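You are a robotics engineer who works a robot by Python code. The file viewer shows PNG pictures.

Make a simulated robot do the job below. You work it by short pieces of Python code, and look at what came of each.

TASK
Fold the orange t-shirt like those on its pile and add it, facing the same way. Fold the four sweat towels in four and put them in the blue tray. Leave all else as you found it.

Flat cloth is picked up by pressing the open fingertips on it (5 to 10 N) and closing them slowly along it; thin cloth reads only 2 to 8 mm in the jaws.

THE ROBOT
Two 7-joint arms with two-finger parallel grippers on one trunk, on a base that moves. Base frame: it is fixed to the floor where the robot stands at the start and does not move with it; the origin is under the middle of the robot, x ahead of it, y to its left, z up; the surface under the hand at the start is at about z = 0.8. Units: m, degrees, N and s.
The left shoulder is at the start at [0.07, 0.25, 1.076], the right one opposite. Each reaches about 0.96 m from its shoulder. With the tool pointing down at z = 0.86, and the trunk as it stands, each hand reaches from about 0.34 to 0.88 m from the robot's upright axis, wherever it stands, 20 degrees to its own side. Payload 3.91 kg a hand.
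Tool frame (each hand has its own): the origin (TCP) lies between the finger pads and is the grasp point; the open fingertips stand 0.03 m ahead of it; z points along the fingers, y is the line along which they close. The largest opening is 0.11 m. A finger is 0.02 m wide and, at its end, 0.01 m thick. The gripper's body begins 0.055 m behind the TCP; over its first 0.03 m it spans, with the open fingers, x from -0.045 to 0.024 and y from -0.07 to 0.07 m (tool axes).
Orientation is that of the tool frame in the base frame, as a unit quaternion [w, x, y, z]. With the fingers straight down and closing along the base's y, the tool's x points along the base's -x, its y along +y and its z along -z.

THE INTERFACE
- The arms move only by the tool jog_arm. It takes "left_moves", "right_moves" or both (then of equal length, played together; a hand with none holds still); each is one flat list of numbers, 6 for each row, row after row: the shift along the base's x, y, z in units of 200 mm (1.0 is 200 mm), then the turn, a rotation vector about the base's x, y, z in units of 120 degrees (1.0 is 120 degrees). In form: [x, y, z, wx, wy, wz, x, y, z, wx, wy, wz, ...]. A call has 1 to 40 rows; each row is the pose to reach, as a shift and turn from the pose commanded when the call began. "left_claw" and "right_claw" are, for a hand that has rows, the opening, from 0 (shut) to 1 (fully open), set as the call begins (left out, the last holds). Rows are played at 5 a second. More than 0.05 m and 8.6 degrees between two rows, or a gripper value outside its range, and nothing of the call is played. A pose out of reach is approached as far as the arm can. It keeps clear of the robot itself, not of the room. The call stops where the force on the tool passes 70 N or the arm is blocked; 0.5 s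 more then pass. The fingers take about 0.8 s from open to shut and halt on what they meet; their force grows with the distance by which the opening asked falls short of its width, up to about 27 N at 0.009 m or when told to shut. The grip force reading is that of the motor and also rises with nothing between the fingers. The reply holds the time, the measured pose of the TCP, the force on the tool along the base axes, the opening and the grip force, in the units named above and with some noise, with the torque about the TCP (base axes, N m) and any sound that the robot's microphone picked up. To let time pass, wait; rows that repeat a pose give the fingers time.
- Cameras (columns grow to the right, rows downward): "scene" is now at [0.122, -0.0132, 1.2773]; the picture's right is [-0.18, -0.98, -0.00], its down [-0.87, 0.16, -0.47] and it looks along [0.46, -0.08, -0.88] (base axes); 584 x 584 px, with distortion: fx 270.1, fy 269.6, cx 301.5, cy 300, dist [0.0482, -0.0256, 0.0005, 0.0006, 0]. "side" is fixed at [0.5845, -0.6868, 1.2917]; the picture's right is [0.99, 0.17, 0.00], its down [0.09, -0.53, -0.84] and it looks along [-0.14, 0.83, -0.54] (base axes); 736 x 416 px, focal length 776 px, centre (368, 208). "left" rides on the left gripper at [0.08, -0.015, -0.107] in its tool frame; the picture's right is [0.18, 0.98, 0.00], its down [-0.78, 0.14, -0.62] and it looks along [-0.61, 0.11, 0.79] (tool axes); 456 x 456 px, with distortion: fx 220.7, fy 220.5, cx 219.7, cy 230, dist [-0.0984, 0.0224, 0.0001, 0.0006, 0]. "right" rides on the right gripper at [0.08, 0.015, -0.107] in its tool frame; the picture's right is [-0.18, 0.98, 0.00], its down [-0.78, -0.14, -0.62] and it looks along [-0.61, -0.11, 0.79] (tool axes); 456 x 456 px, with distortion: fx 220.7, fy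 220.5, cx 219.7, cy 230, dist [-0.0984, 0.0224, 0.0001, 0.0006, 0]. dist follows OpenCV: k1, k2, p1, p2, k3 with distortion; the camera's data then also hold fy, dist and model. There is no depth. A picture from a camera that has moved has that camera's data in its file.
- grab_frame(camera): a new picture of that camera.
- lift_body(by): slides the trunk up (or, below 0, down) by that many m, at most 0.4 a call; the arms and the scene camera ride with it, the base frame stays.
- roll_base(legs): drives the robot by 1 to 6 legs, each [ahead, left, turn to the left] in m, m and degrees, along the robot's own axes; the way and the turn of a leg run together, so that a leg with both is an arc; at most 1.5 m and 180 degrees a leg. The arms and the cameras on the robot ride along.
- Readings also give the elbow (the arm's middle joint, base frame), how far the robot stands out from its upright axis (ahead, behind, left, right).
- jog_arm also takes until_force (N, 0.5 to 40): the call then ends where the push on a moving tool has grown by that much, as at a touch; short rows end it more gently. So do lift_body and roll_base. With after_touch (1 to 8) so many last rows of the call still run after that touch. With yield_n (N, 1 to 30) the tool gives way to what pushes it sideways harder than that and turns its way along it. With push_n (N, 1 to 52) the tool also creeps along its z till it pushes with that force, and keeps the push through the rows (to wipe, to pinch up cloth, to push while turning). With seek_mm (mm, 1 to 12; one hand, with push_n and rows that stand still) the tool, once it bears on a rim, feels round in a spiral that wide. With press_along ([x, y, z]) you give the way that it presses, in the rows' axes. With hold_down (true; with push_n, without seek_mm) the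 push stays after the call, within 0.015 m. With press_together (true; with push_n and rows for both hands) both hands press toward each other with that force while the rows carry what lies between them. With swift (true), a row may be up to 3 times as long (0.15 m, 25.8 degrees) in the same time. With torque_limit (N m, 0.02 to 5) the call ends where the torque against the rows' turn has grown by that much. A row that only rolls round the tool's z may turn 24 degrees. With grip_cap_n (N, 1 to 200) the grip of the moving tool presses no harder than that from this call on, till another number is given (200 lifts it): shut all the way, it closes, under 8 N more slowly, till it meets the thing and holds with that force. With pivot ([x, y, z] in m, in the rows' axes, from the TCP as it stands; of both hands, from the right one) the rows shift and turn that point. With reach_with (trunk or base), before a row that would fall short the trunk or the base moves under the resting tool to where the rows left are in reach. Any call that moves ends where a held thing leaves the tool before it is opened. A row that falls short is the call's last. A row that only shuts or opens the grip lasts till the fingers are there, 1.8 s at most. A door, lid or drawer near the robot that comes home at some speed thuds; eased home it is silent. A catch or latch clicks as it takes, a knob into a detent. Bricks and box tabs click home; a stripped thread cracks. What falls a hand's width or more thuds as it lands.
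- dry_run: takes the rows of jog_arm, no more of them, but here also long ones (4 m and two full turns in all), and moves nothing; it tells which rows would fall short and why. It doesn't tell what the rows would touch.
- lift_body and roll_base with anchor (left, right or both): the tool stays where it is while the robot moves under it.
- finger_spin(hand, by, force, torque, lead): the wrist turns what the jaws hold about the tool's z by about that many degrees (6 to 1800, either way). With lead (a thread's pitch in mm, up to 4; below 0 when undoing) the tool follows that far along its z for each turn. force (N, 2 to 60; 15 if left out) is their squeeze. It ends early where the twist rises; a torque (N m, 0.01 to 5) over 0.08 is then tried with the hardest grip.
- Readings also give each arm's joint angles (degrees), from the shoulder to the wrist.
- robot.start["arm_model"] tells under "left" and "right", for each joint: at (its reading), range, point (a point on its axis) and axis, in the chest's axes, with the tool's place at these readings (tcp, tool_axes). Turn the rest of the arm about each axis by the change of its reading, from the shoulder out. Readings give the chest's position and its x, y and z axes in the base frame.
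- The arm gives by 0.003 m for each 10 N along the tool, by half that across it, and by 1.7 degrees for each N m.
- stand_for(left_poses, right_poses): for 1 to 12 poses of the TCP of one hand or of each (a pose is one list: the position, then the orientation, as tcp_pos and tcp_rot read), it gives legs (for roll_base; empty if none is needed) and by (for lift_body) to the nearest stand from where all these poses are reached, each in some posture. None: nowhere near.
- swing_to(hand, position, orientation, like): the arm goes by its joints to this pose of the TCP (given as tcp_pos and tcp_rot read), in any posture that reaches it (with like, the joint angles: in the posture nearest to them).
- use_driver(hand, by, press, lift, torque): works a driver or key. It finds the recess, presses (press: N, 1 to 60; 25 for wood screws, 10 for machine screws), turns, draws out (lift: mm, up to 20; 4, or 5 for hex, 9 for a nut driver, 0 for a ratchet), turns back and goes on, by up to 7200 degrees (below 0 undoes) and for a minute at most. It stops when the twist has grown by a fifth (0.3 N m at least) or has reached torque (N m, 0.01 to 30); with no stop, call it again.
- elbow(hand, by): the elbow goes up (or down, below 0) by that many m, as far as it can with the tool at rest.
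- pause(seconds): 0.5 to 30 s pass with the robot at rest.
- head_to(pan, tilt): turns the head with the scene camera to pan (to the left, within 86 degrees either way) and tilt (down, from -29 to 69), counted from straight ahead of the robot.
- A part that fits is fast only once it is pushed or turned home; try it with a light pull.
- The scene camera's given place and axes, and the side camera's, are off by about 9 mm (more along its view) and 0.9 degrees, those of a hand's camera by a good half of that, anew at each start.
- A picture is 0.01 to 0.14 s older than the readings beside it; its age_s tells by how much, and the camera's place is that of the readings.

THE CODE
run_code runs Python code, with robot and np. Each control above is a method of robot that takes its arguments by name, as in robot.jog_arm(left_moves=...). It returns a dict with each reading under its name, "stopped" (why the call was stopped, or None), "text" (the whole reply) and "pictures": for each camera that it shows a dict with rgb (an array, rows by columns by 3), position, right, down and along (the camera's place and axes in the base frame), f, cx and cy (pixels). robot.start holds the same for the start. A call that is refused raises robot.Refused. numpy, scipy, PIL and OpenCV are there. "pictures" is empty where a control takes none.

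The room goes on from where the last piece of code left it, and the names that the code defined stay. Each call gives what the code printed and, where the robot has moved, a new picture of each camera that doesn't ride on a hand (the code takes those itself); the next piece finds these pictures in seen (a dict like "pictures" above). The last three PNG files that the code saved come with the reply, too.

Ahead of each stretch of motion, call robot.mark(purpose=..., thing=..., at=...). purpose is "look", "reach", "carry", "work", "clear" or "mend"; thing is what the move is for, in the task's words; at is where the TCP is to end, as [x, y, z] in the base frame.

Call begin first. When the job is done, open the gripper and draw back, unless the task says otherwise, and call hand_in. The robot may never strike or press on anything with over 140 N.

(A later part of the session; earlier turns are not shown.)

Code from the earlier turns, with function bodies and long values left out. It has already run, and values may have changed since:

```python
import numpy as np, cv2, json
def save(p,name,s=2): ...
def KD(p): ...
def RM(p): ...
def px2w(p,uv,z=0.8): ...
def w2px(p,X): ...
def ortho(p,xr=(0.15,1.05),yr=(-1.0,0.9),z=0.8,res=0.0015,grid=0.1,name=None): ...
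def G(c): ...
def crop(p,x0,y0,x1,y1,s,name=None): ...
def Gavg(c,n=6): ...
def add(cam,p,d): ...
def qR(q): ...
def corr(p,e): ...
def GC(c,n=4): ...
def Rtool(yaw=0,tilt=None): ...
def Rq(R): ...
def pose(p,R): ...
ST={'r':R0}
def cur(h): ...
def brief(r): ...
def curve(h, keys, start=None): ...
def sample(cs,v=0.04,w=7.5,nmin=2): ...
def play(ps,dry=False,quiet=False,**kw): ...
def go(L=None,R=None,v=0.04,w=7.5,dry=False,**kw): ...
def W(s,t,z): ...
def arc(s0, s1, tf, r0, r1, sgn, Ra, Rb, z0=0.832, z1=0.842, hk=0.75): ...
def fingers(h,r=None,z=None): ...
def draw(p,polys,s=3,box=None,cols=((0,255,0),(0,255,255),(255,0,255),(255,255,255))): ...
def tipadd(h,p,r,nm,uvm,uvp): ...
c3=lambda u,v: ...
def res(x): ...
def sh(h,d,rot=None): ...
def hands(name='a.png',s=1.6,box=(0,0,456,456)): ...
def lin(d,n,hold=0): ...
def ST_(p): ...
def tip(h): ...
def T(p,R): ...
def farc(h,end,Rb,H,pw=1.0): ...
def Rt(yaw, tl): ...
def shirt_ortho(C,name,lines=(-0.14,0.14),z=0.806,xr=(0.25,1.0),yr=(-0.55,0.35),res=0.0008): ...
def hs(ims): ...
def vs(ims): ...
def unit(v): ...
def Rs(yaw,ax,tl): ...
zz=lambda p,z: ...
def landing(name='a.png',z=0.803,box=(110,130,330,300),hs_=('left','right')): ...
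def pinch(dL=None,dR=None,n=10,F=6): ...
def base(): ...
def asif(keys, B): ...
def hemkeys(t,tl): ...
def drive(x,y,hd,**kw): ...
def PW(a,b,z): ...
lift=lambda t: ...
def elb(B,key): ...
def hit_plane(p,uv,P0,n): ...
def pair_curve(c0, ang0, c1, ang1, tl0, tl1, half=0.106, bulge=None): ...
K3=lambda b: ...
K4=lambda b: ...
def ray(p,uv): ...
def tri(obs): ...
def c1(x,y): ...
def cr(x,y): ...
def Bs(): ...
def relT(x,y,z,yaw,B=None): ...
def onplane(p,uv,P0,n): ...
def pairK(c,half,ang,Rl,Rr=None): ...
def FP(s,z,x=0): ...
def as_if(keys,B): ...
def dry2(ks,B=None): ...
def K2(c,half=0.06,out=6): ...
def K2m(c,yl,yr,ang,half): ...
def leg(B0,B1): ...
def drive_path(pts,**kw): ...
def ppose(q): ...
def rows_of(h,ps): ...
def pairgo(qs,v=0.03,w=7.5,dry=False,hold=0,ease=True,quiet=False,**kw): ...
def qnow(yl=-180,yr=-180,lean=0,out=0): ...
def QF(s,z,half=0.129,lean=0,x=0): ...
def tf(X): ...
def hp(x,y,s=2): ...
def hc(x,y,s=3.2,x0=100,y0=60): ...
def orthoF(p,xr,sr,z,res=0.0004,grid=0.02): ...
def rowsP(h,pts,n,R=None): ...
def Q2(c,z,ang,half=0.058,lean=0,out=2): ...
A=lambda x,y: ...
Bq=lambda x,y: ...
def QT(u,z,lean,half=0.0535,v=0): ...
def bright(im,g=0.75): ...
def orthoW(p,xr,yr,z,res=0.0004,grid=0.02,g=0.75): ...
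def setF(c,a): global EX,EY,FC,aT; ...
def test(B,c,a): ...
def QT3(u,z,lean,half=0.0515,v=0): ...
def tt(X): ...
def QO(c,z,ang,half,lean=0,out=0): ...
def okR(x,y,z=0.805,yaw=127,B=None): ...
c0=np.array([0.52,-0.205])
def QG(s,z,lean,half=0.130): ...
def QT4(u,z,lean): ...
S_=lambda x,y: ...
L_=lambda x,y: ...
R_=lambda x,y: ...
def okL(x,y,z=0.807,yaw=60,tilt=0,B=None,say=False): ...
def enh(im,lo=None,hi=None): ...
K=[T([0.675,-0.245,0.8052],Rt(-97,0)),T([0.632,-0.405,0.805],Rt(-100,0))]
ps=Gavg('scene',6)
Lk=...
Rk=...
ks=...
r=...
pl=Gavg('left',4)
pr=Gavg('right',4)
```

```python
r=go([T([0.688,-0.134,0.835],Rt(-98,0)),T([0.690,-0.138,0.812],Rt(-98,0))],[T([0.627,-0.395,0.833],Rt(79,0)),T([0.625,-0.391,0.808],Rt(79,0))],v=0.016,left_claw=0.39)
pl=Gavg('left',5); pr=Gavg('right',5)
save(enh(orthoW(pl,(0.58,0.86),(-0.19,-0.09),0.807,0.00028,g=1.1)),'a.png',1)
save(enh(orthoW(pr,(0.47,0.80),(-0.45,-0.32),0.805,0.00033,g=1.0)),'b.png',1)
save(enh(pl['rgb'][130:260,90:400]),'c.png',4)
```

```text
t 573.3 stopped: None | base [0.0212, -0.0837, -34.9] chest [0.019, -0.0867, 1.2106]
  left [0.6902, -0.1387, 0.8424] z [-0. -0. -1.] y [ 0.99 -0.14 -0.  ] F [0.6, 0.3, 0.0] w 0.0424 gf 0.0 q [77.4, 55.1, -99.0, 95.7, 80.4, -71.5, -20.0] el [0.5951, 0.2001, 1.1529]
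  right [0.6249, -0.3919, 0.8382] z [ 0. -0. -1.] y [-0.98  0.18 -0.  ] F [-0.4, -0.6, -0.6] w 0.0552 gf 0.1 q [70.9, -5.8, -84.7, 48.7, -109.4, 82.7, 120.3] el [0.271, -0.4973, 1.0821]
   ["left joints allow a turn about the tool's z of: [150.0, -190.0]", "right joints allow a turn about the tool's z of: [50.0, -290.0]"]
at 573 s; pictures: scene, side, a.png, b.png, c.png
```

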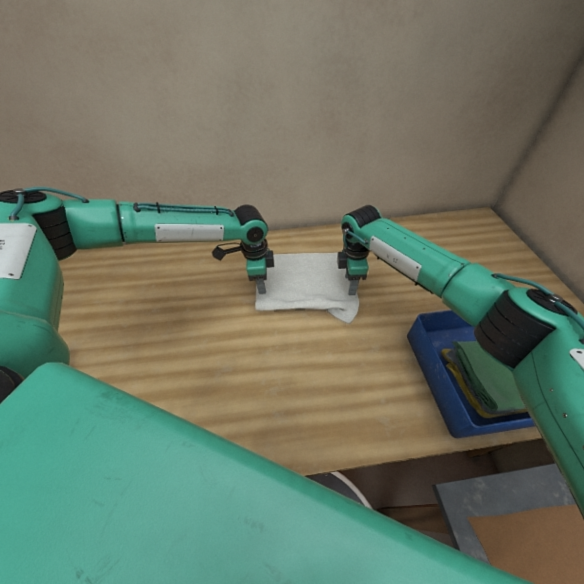

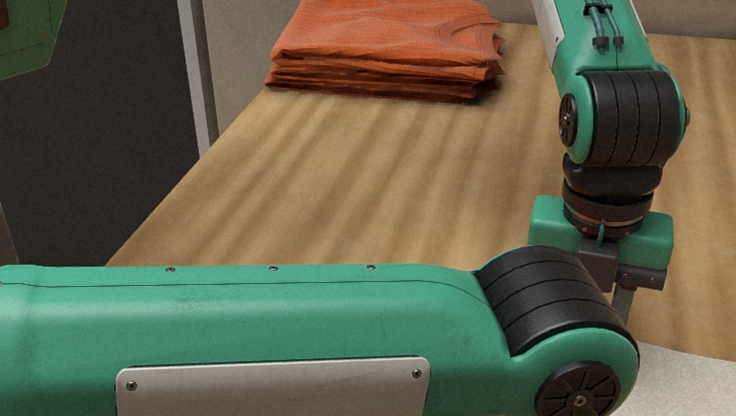

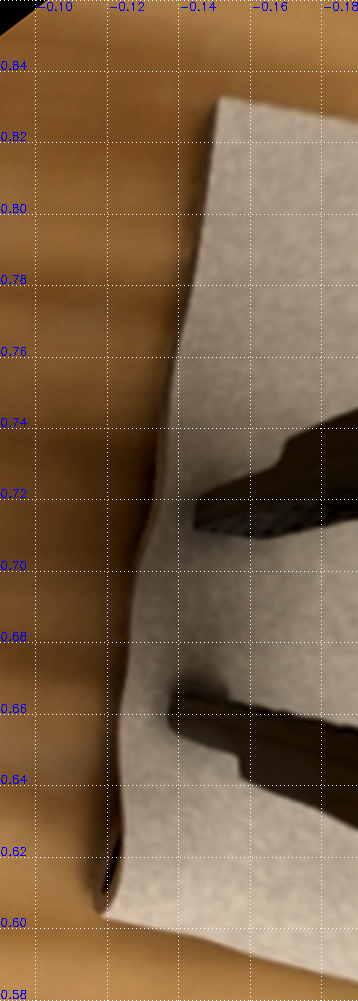

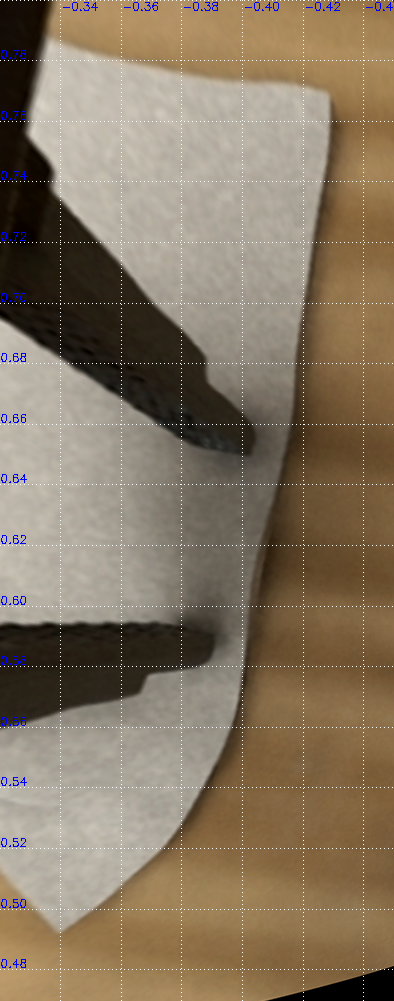

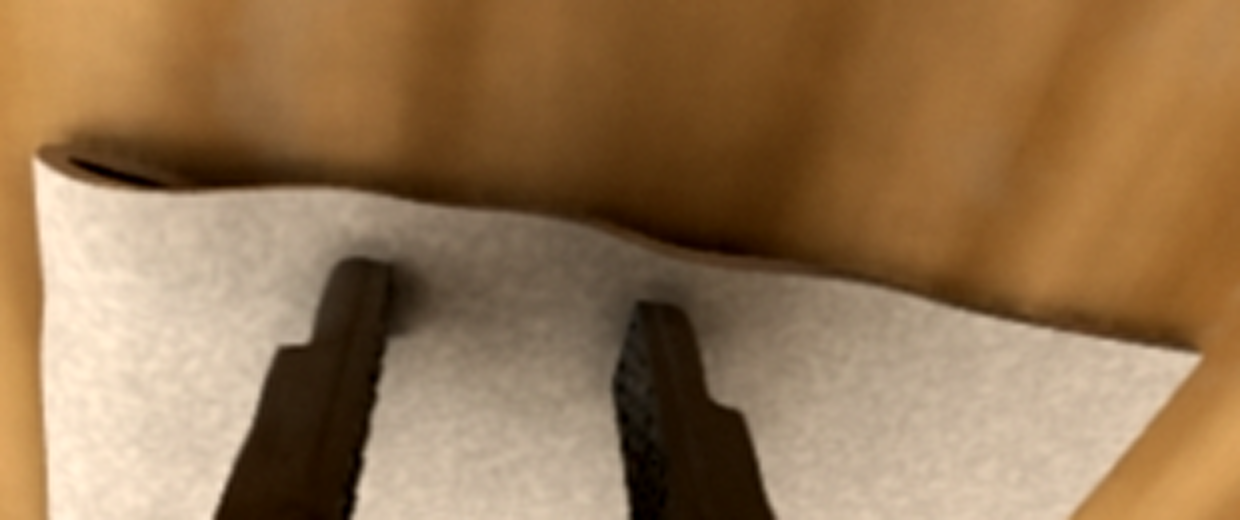

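```python
r=go([T([0.6925,-0.135,0.8078],Rt(-98,0))],[T([0.6293,-0.396,0.8045],Rt(79,0))],v=0.025,quiet=True,left_claw=0.352)
r=pinch([0,0,0],[0,0,0],F=7)
hands('a.png',1.5)
```

```text
pressed [([0.6925, -0.1351, 0.837], [0.5, -0.5, 6.6]), ([0.6297, -0.3961, 0.8319], [-0.4, 0.8, 6.9])]
closing [0.0055, 0.0061]
t 580.9 stopped: None | base [0.0212, -0.0837, -34.9] chest [0.0181, -0.086, 1.2103]
  left [0.6921, -0.1359, 0.8371] z [ 0. -0. -1.] y [ 0.99 -0.14  0.  ] F [-0.3, 0.4, 6.7] w 0.0042 gf 27.2 q [76.5, 55.2, -98.6, 95.1, 80.1, -70.9, -20.6] el [0.594, 0.202, 1.1498]
  right [0.6298, -0.3961, 0.8322] z [ 0.    0.01 -1.  ] y [-0.98  0.2  -0.  ] F [-0.2, 1.0, 5.8] w 0.0061 gf 7.4 q [70.5, -6.7, -84.3, 45.7, -109.0, 81.7, 119.2] el [0.2731, -0.4911, 1.08]
   ["left joints allow a turn about the tool's z of: [150.0, -190.0]", "right joints allow a turn about the tool's z of: [50.0, -290.0]"]
at 581 s; pictures: scene, side, a.png
```

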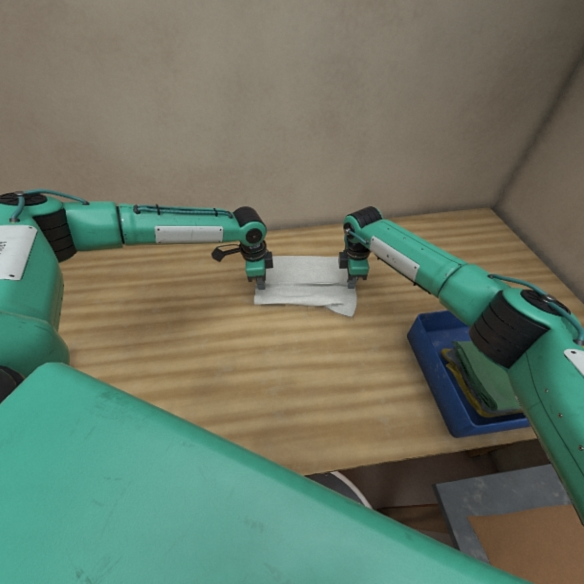

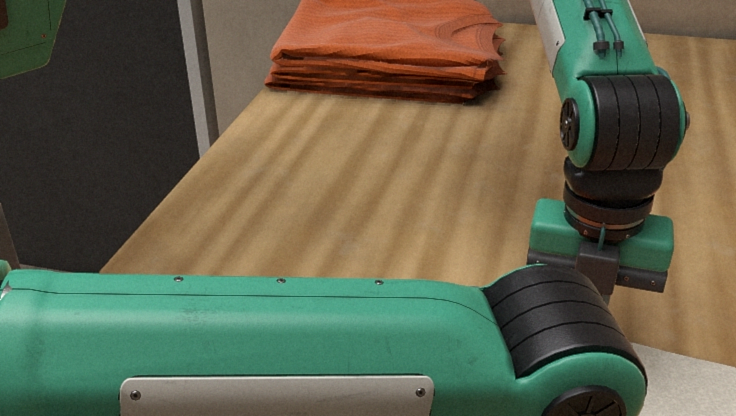

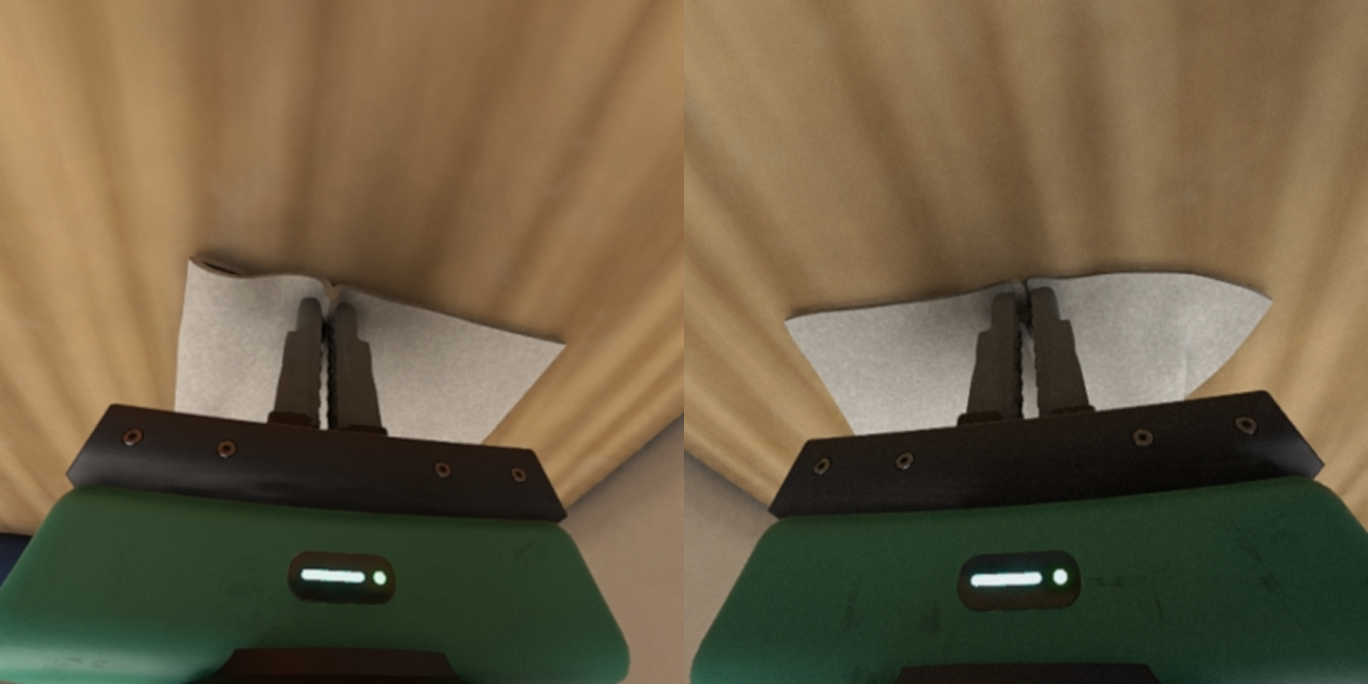

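```python
tl,tr=tip('left'),tip('right'); c=(tl+tr)/2; d=tl-tr; a0=np.degrees(np.arctan2(d[1],d[0])); h0=np.linalg.norm(d[:2])/2
q0=np.array([c[0],c[1],c[2],a0,h0,0,-98-a0,79-360-a0,0]); print(q0)
q1=np.array([c[0]-0.002,c[1],0.875,a0+1,h0-0.001,0,-178,-359,0])
q2=QO((0.64,-0.26),0.955,88,h0-0.001); q3=QO((0.58,-0.235),0.975,118,h0-0.001); q4=QO(c0,0.968,155,h0-0.001)
qs=[q0,q1,q2,q3,q4]
robot.mark(purpose='work',thing='white sweat towel',at=[float(x) for x in ppose(q4)[0][0]])
if pairgo(qs,v=0.024,w=5.5,dry=True): pairgo(qs,v=0.024,w=5.5,left_claw=0,right_claw=0,grip_cap_n=200)
hands('a.png',1.5); sd=Gavg('side',3); save(bright(sd['rgb'][140:416,200:600],0.9),'b.png',2.6)
```

```text
[ 6.61026162e-01 -2.65900403e-01  8.04651170e-01  7.65299215e+01
  1.33544096e-01  0.00000000e+00 -1.74529922e+02 -3.57529922e+02
  0.00000000e+00]
DRY 22 every row is in reach
t 585.7 stopped: None | base [0.0212, -0.0837, -34.9] chest [0.0192, -0.0864, 1.2086]
  left [0.4008, -0.1478, 0.9942] z [-0.01 -0.   -1.  ] y [ 0.43  0.9  -0.  ] F [1.1, 0.1, -0.3] w 0.0042 gf 26.9 q [87.9, 49.3, -92.9, 141.9, 85.7, -88.1, 102.6] el [0.6098, 0.1578, 1.1969]
  right [0.6401, -0.2607, 0.9944] z [ 0. -0. -1.] y [-0.41 -0.91  0.  ] F [-0.8, -0.7, -0.8] w 0.0042 gf 27.2 q [84.0, -16.3, -83.5, 51.5, -100.0, 92.7, 56.6] el [0.314, -0.44, 1.1709]
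   ["left joints allow a turn about the tool's z of: [270.0, -70.0]", "right joints allow a turn about the tool's z of: [120.0, -220.0]"]
at 586 s; pictures: scene, side, a.png, b.png
```

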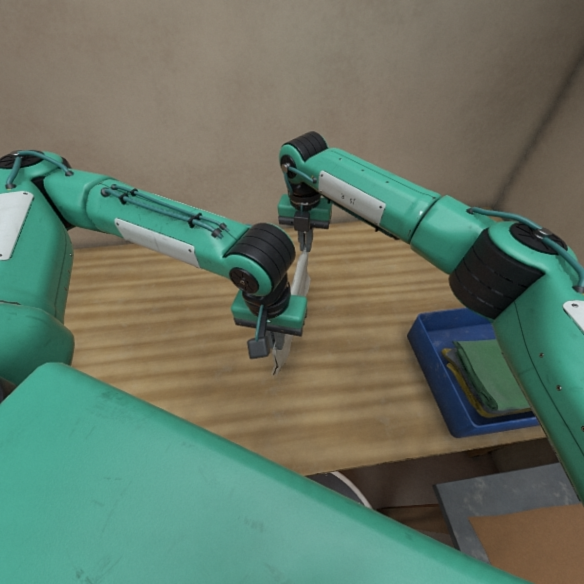

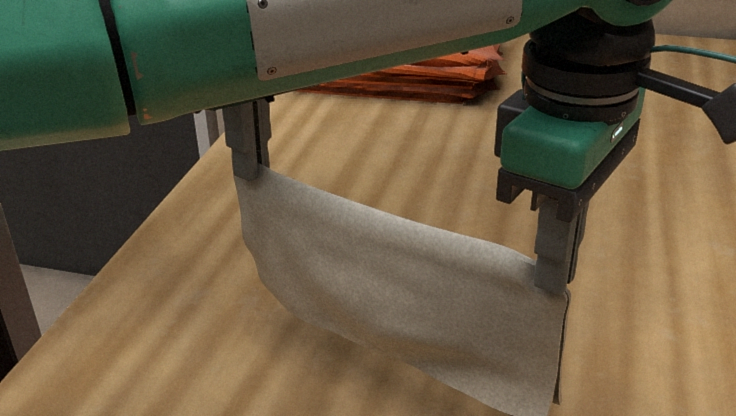

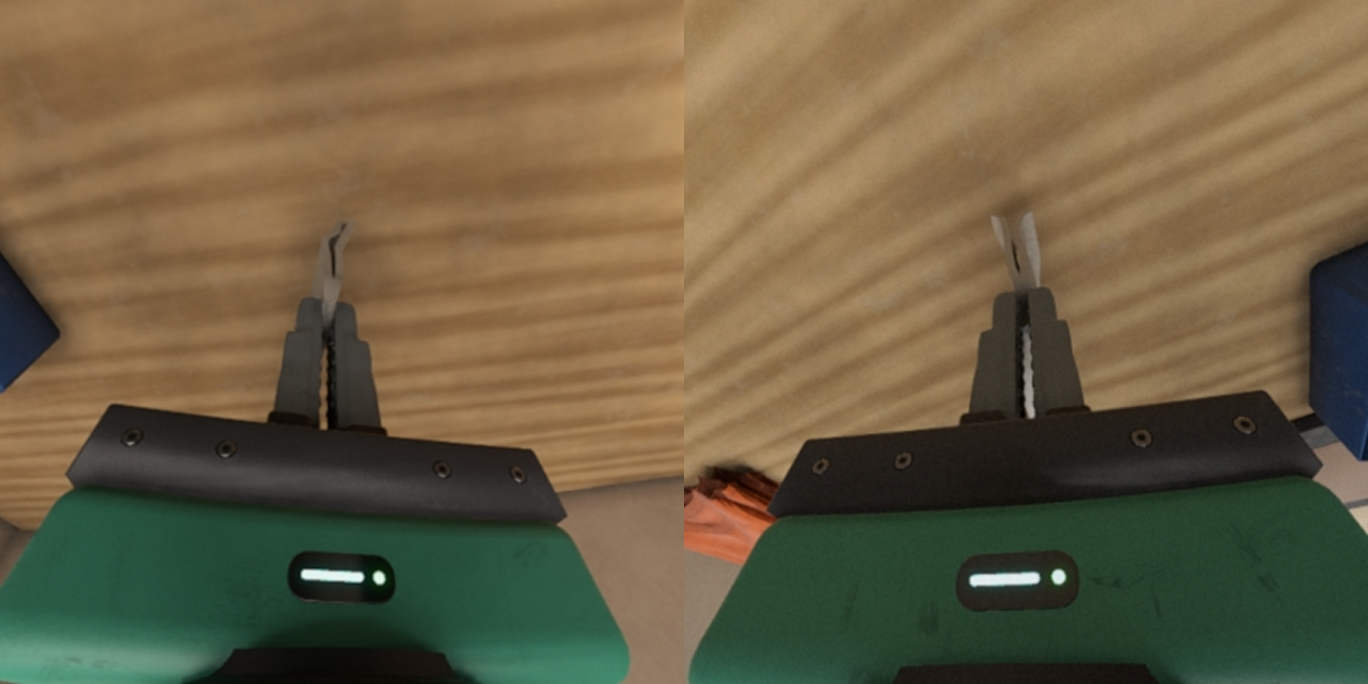

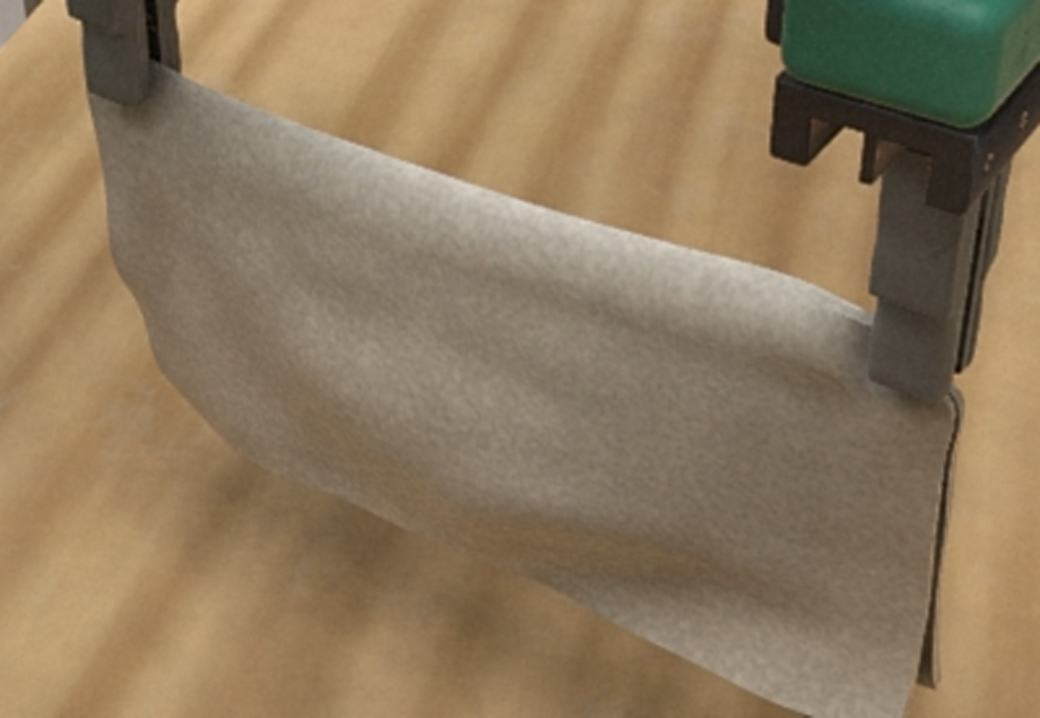

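```python
hW=ST['q'][4]
qs=[ST['q'],QG(0.028,0.140,-5,hW),QG(0.072,0.113,-12,hW),QG(0.120,0.068,-20,hW),QG(0.154,0.035,-27,hW),QG(0.168,0.019,-28,hW)]
rel=[QG(0.178,0.023,-27,hW),QG(0.194,0.039,-20,hW),QG(0.189,0.066,-8,hW)]
if pairgo(qs+rel,v=0.016,w=6,dry=True):
    robot.mark(purpose='work',thing='white sweat towel',at=[float(x) for x in ppose(qs[-1])[0][0]])
    pairgo(qs,v=0.016,w=6)
    hands('a.png',1.5); ps=Gavg('scene',3); save(ps['rgb'][230:450,200:460],'b.png',3.5)
```

```text
DRY 22 every row is in reach
t 590.9 stopped: None | base [0.0212, -0.0837, -34.9] chest [0.0184, -0.0874, 1.2087]
  left [0.3229, -0.3145, 0.8487] z [ 0.2   0.42 -0.88] y [0.37 0.8  0.47] F [0.9, 0.0, -0.4] w 0.0042 gf 27.2 q [80.4, 2.1, -110.4, 102.5, 86.6, -98.0, 113.7] el [0.5371, -0.1508, 1.1342]
  right [0.5632, -0.4256, 0.8484] z [ 0.2   0.43 -0.88] y [-0.37 -0.8  -0.47] F [-0.3, -0.8, -0.8] w 0.0042 gf 27.0 q [62.8, 15.3, -74.5, 71.6, -95.6, 69.9, 39.0] el [0.1671, -0.603, 1.0339]
   ["left joints allow a turn about the tool's z of: [280.0, -60.0]", "right joints allow a turn about the tool's z of: [130.0, -210.0]"]
at 591 s; pictures: scene, side, a.png, b.png
```

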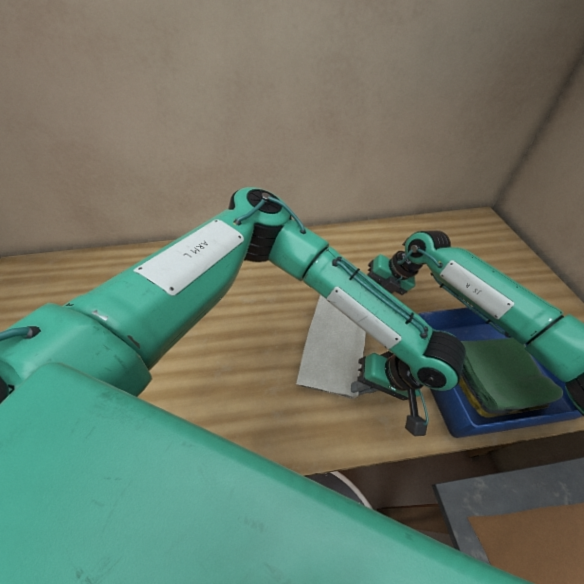

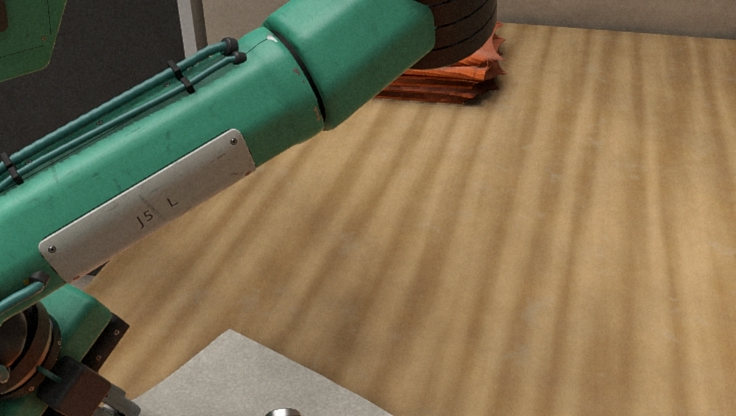

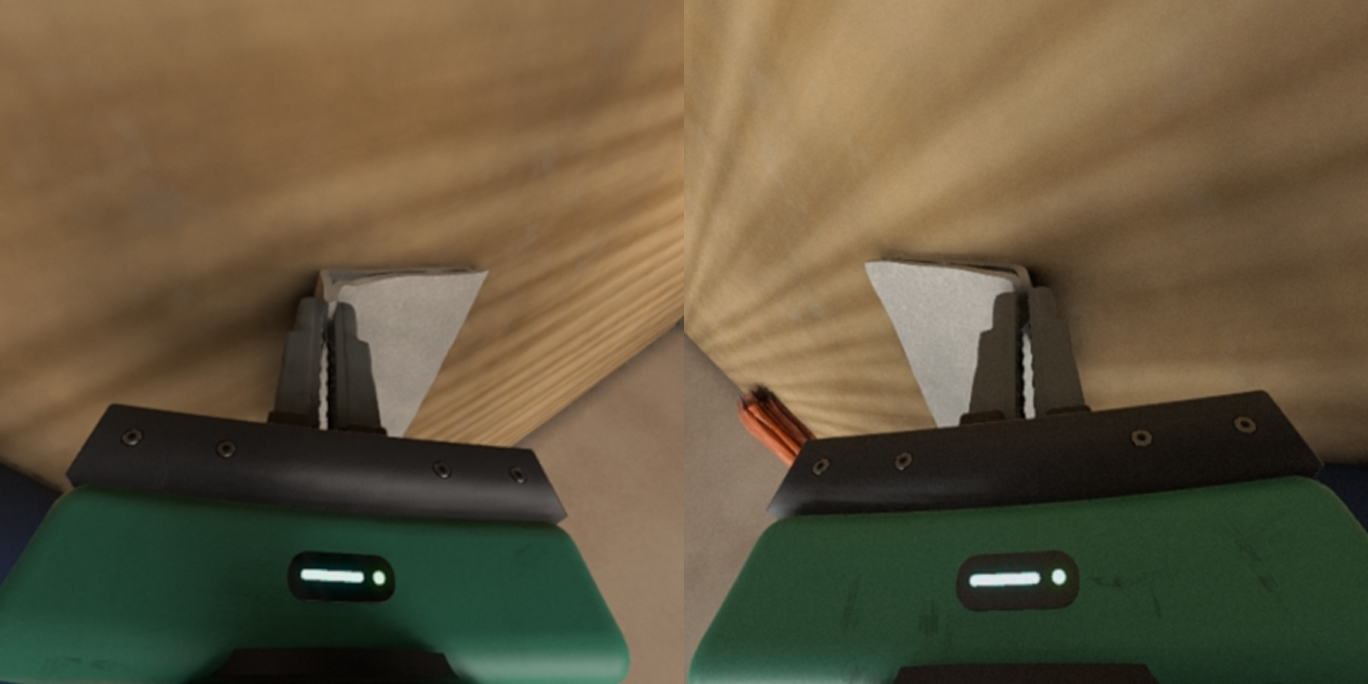

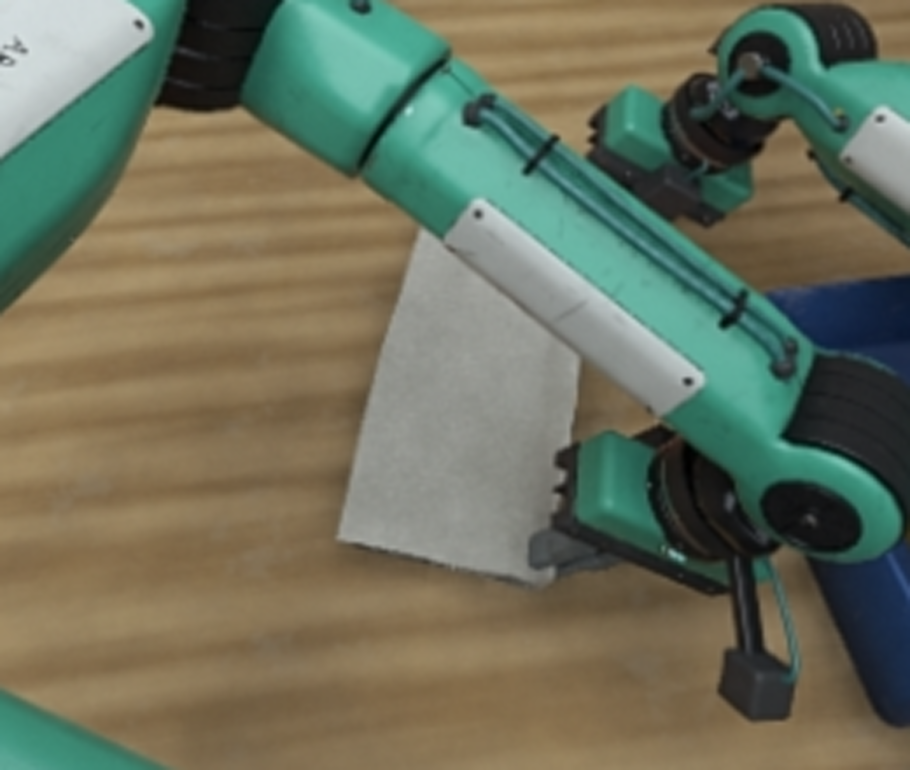

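```python
robot.mark(purpose='clear',thing='white sweat towel',at=[float(x) for x in ppose(rel[-1])[0][0]])
pairgo([ST['q']]+rel,v=0.008,w=6,left_claw=0.36,right_claw=0.36)
pl=Gavg('left',4); pr=Gavg('right',4); ps=Gavg('scene',4)
save(np.hstack([enh(pl['rgb'][120:300,180:380]),enh(pr['rgb'][120:300,70:270])]),'a.png',3.4)
save(hs([orthoW(p,(0.30,0.68),(-0.46,-0.12),0.81,0.0006,g=1.0) for p in (pl,pr,ps)]),'b.png',1)
```

```text
t 593.1 stopped: None | base [0.0212, -0.0837, -34.9] chest [0.0185, -0.087, 1.2087]
  left [0.3181, -0.3238, 0.898] z [ 0.06  0.13 -0.99] y [0.42 0.9  0.14] F [0.3, 0.1, -0.3] w 0.0401 gf 0.0 q [82.2, 11.4, -102.3, 114.4, 80.7, -88.0, 114.6] el [0.572, -0.0982, 1.1501]
  right [0.5575, -0.4359, 0.8982] z [ 0.07  0.12 -0.99] y [-0.42 -0.9  -0.14] F [0.2, -0.5, -0.6] w 0.0393 gf 0.1 q [72.9, 12.3, -81.7, 74.5, -102.9, 83.3, 50.7] el [0.202, -0.6021, 1.0941]
   ["left joints allow a turn about the tool's z of: [280.0, -60.0]", "right joints allow a turn about the tool's z of: [120.0, -220.0]"]
at 593 s; pictures: scene, side, a.png, b.png
```

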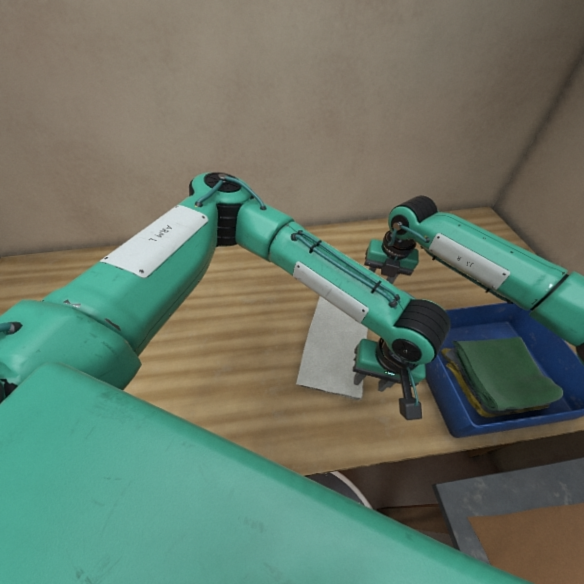

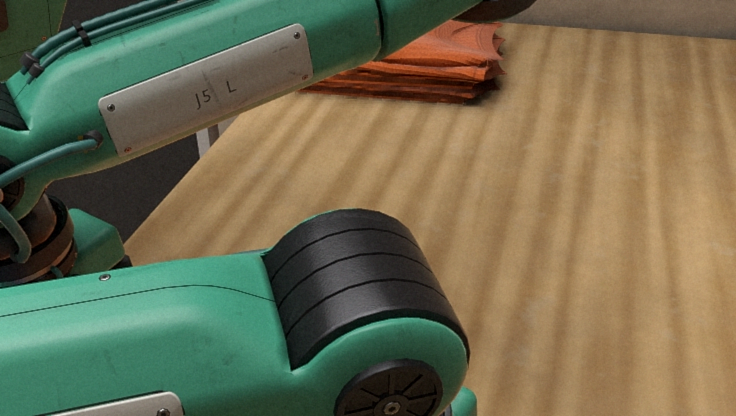

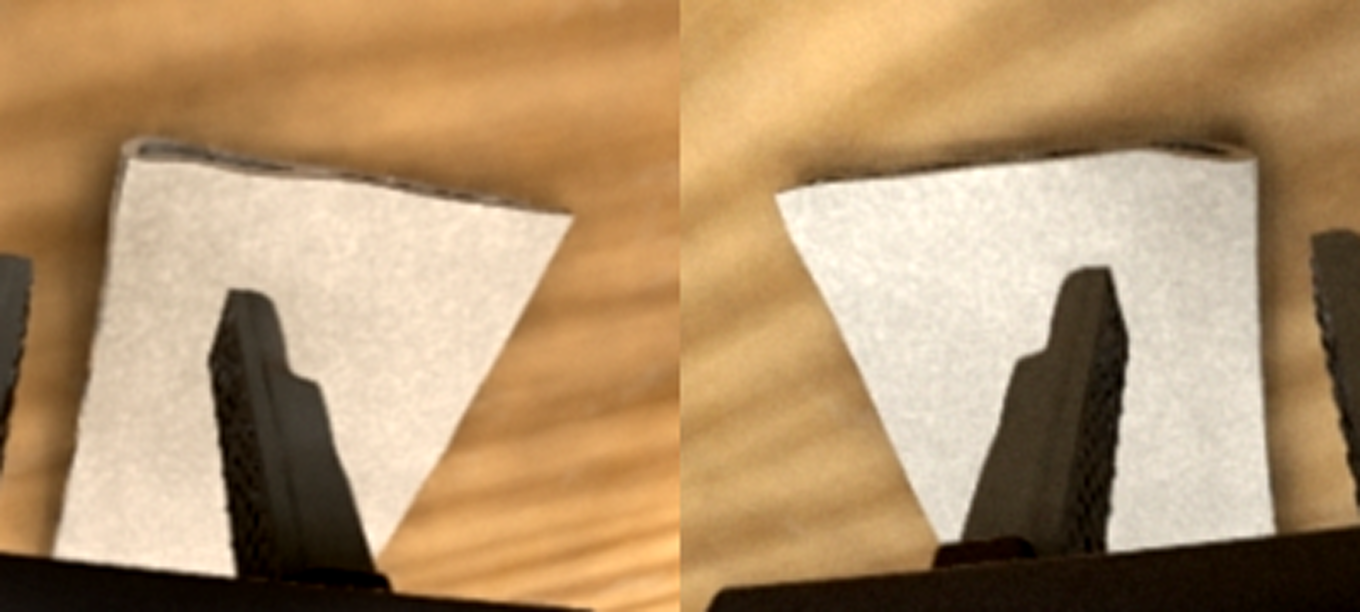

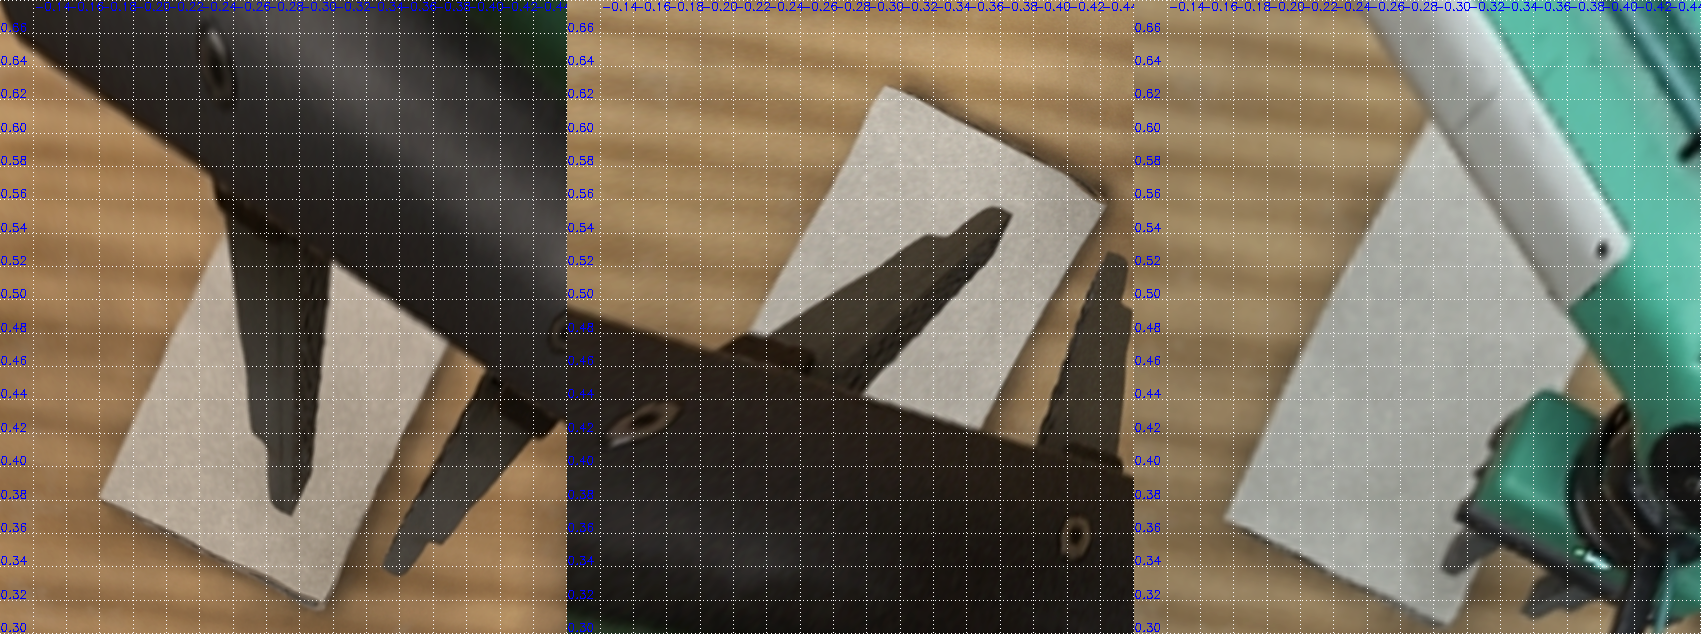

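```python
c2=np.array([0.4764,-0.3175])
qs=[ST['q'],QO((0.455,-0.35),0.885,120,0.105,-3,1),QO((0.472,-0.323),0.865,77,0.065,0,2.5),QO(c2,0.824,63,0.0548,0,3)]
robot.mark(purpose='reach',thing='white sweat towel',at=[float(x) for x in ppose(QO(c2,0.81,63,0.0548,0,3))[0][0]])
if pairgo(qs,v=0.03,w=8,dry=True): pairgo(qs,v=0.03,w=8,left_claw=0.545,right_claw=0.545)
pl=Gavg('left',4); pr=Gavg('right',4)
save(np.hstack([enh(pl['rgb'][90:300]),enh(pr['rgb'][90:300])]),'a.png',1.7)
save(hs([orthoW(p,(0.28,0.66),(-0.46,-0.15),0.81,0.00045,g=1.0) for p in (pl,pr)]),'b.png',1)
```

```text
DRY 14 every row is in reach
t 596.3 stopped: None | base [0.0212, -0.0837, -34.9] chest [0.0187, -0.0869, 1.2088]
  left [0.5023, -0.2669, 0.8536] z [-0.03 -0.05 -1.  ] y [ 0.89 -0.45 -0.01] F [0.4, 0.2, 0.1] w 0.0601 gf 0.0 q [85.7, 36.6, -110.6, 110.6, 78.5, -66.5, -5.2] el [0.6169, 0.0709, 1.1761]
  right [0.4516, -0.3677, 0.8536] z [ 0.02  0.05 -1.  ] y [-0.89  0.45  0.  ] F [-0.1, -0.7, -0.9] w 0.0603 gf 0.0 q [61.6, 16.7, -79.9, 96.5, -115.6, 91.1, 158.2] el [0.1562, -0.6069, 1.0261]
   ["left joints allow a turn about the tool's z of: [170.0, -150.0]", "right joints allow a turn about the tool's z of: [30.0, -170.0]"]
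at 596 s; pictures: scene, side, a.png, b.png
```

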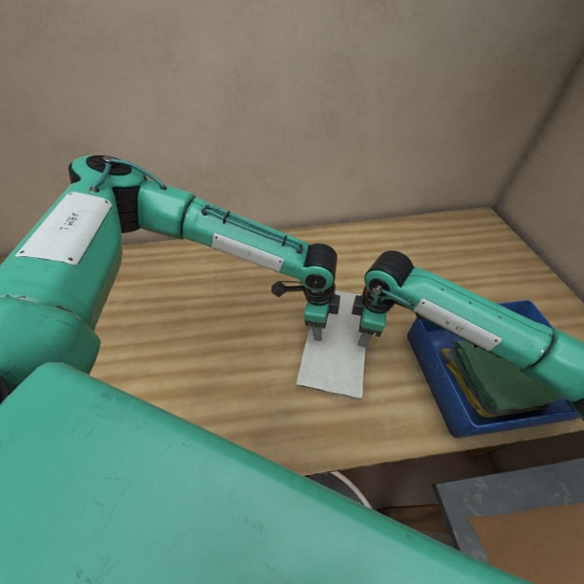

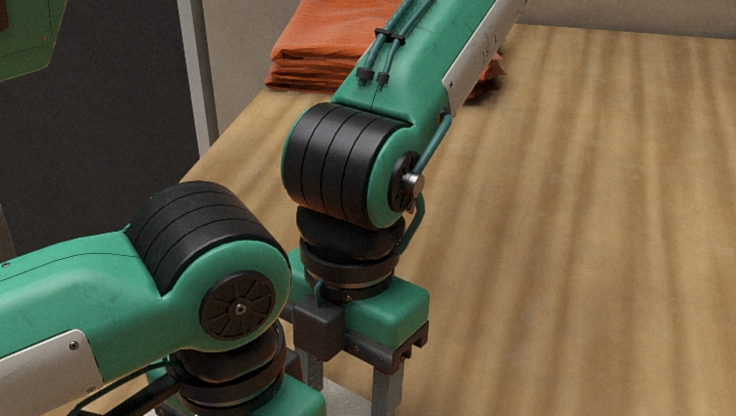

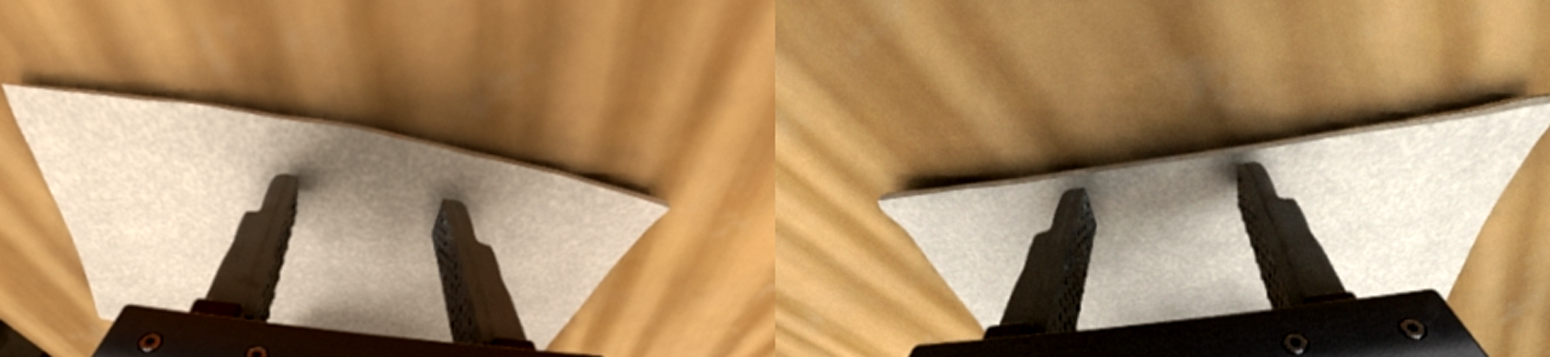

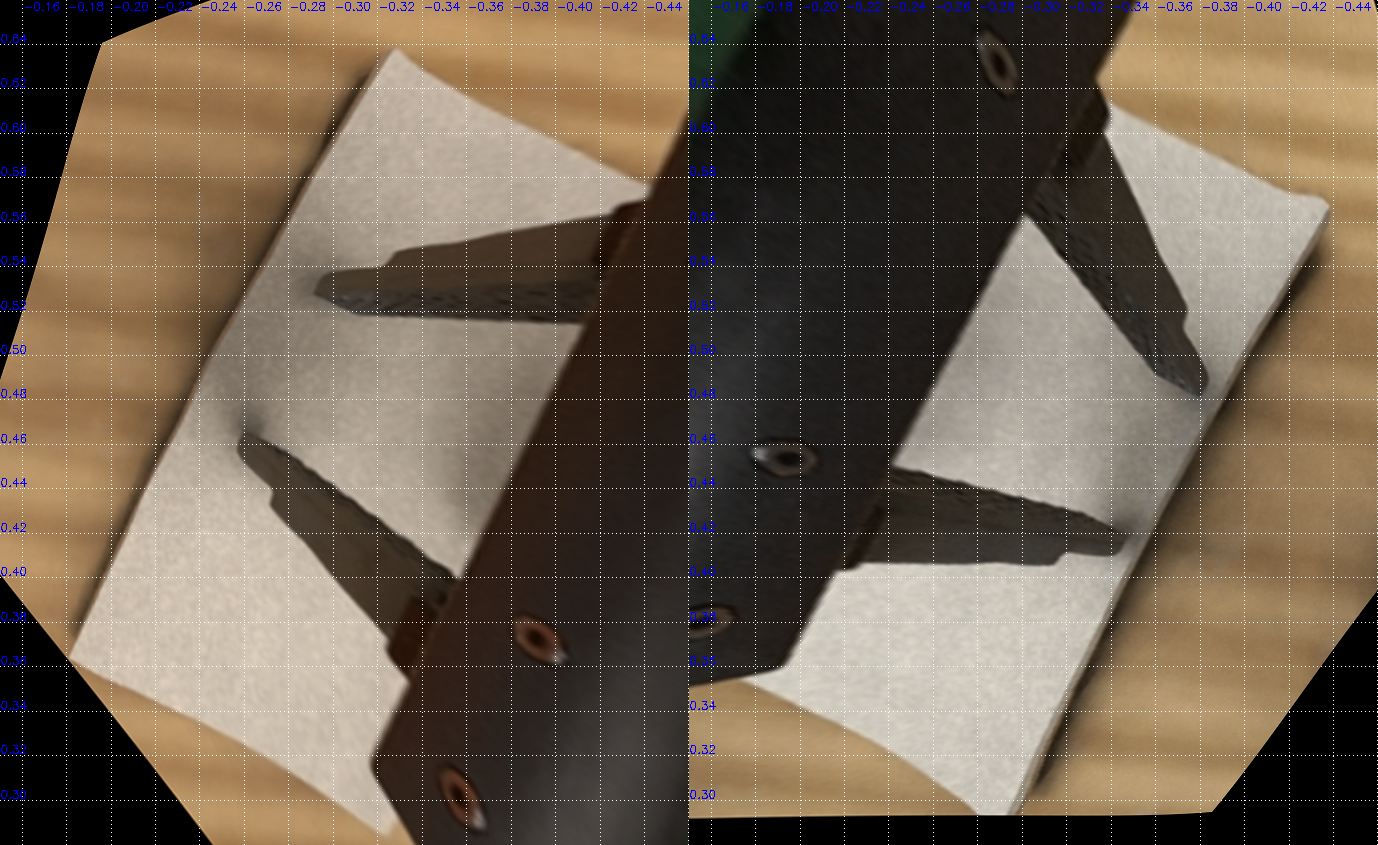

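```python
e=np.array([0.889,-0.457,0]); uu=np.array([0.457,0.889,0])
P=ppose(QO(c2,0.812,63,0.0548,0,3))
Lp=(P[0][0]+0.001*e+[0,0,0.002],P[0][1]); Rp=(P[1][0]-0.003*e+0.001*uu,P[1][1])
r=go([Lp],[Rp],v=0.012,quiet=True)
r=pinch([0,0,0],[0,0,0],F=8)
hands('a.png',1.5)
```

```text
pressed [([0.5025, -0.2677, 0.8384], [1.7, 0.7, 6.7]), ([0.4485, -0.3651, 0.8354], [-0.3, -1.5, 6.5])]
closing [0.0164, 0.0204]
t 605.1 stopped: None | base [0.0212, -0.0836, -34.9] chest [0.0177, -0.0864, 1.2086]
  left [0.5018, -0.2686, 0.8384] z [-0.02 -0.04 -1.  ] y [ 0.89 -0.46  0.  ] F [0.1, -0.2, 6.6] w 0.0118 gf 25.5 q [84.0, 35.8, -111.0, 109.4, 76.6, -66.0, -5.1] el [0.616, 0.0661, 1.1661]
  right [0.4487, -0.3643, 0.8355] z [ 0.03  0.05 -1.  ] y [-0.89  0.46 -0.  ] F [-0.1, 0.4, 7.6] w 0.0105 gf 25.5 q [60.0, 16.7, -80.7, 96.0, -117.4, 89.5, 158.3] el [0.1522, -0.6041, 1.017]
   ["left joints allow a turn about the tool's z of: [170.0, -140.0]", "right joints allow a turn about the tool's z of: [40.0, -170.0]"]
at 605 s; pictures: scene, side, a.png
```

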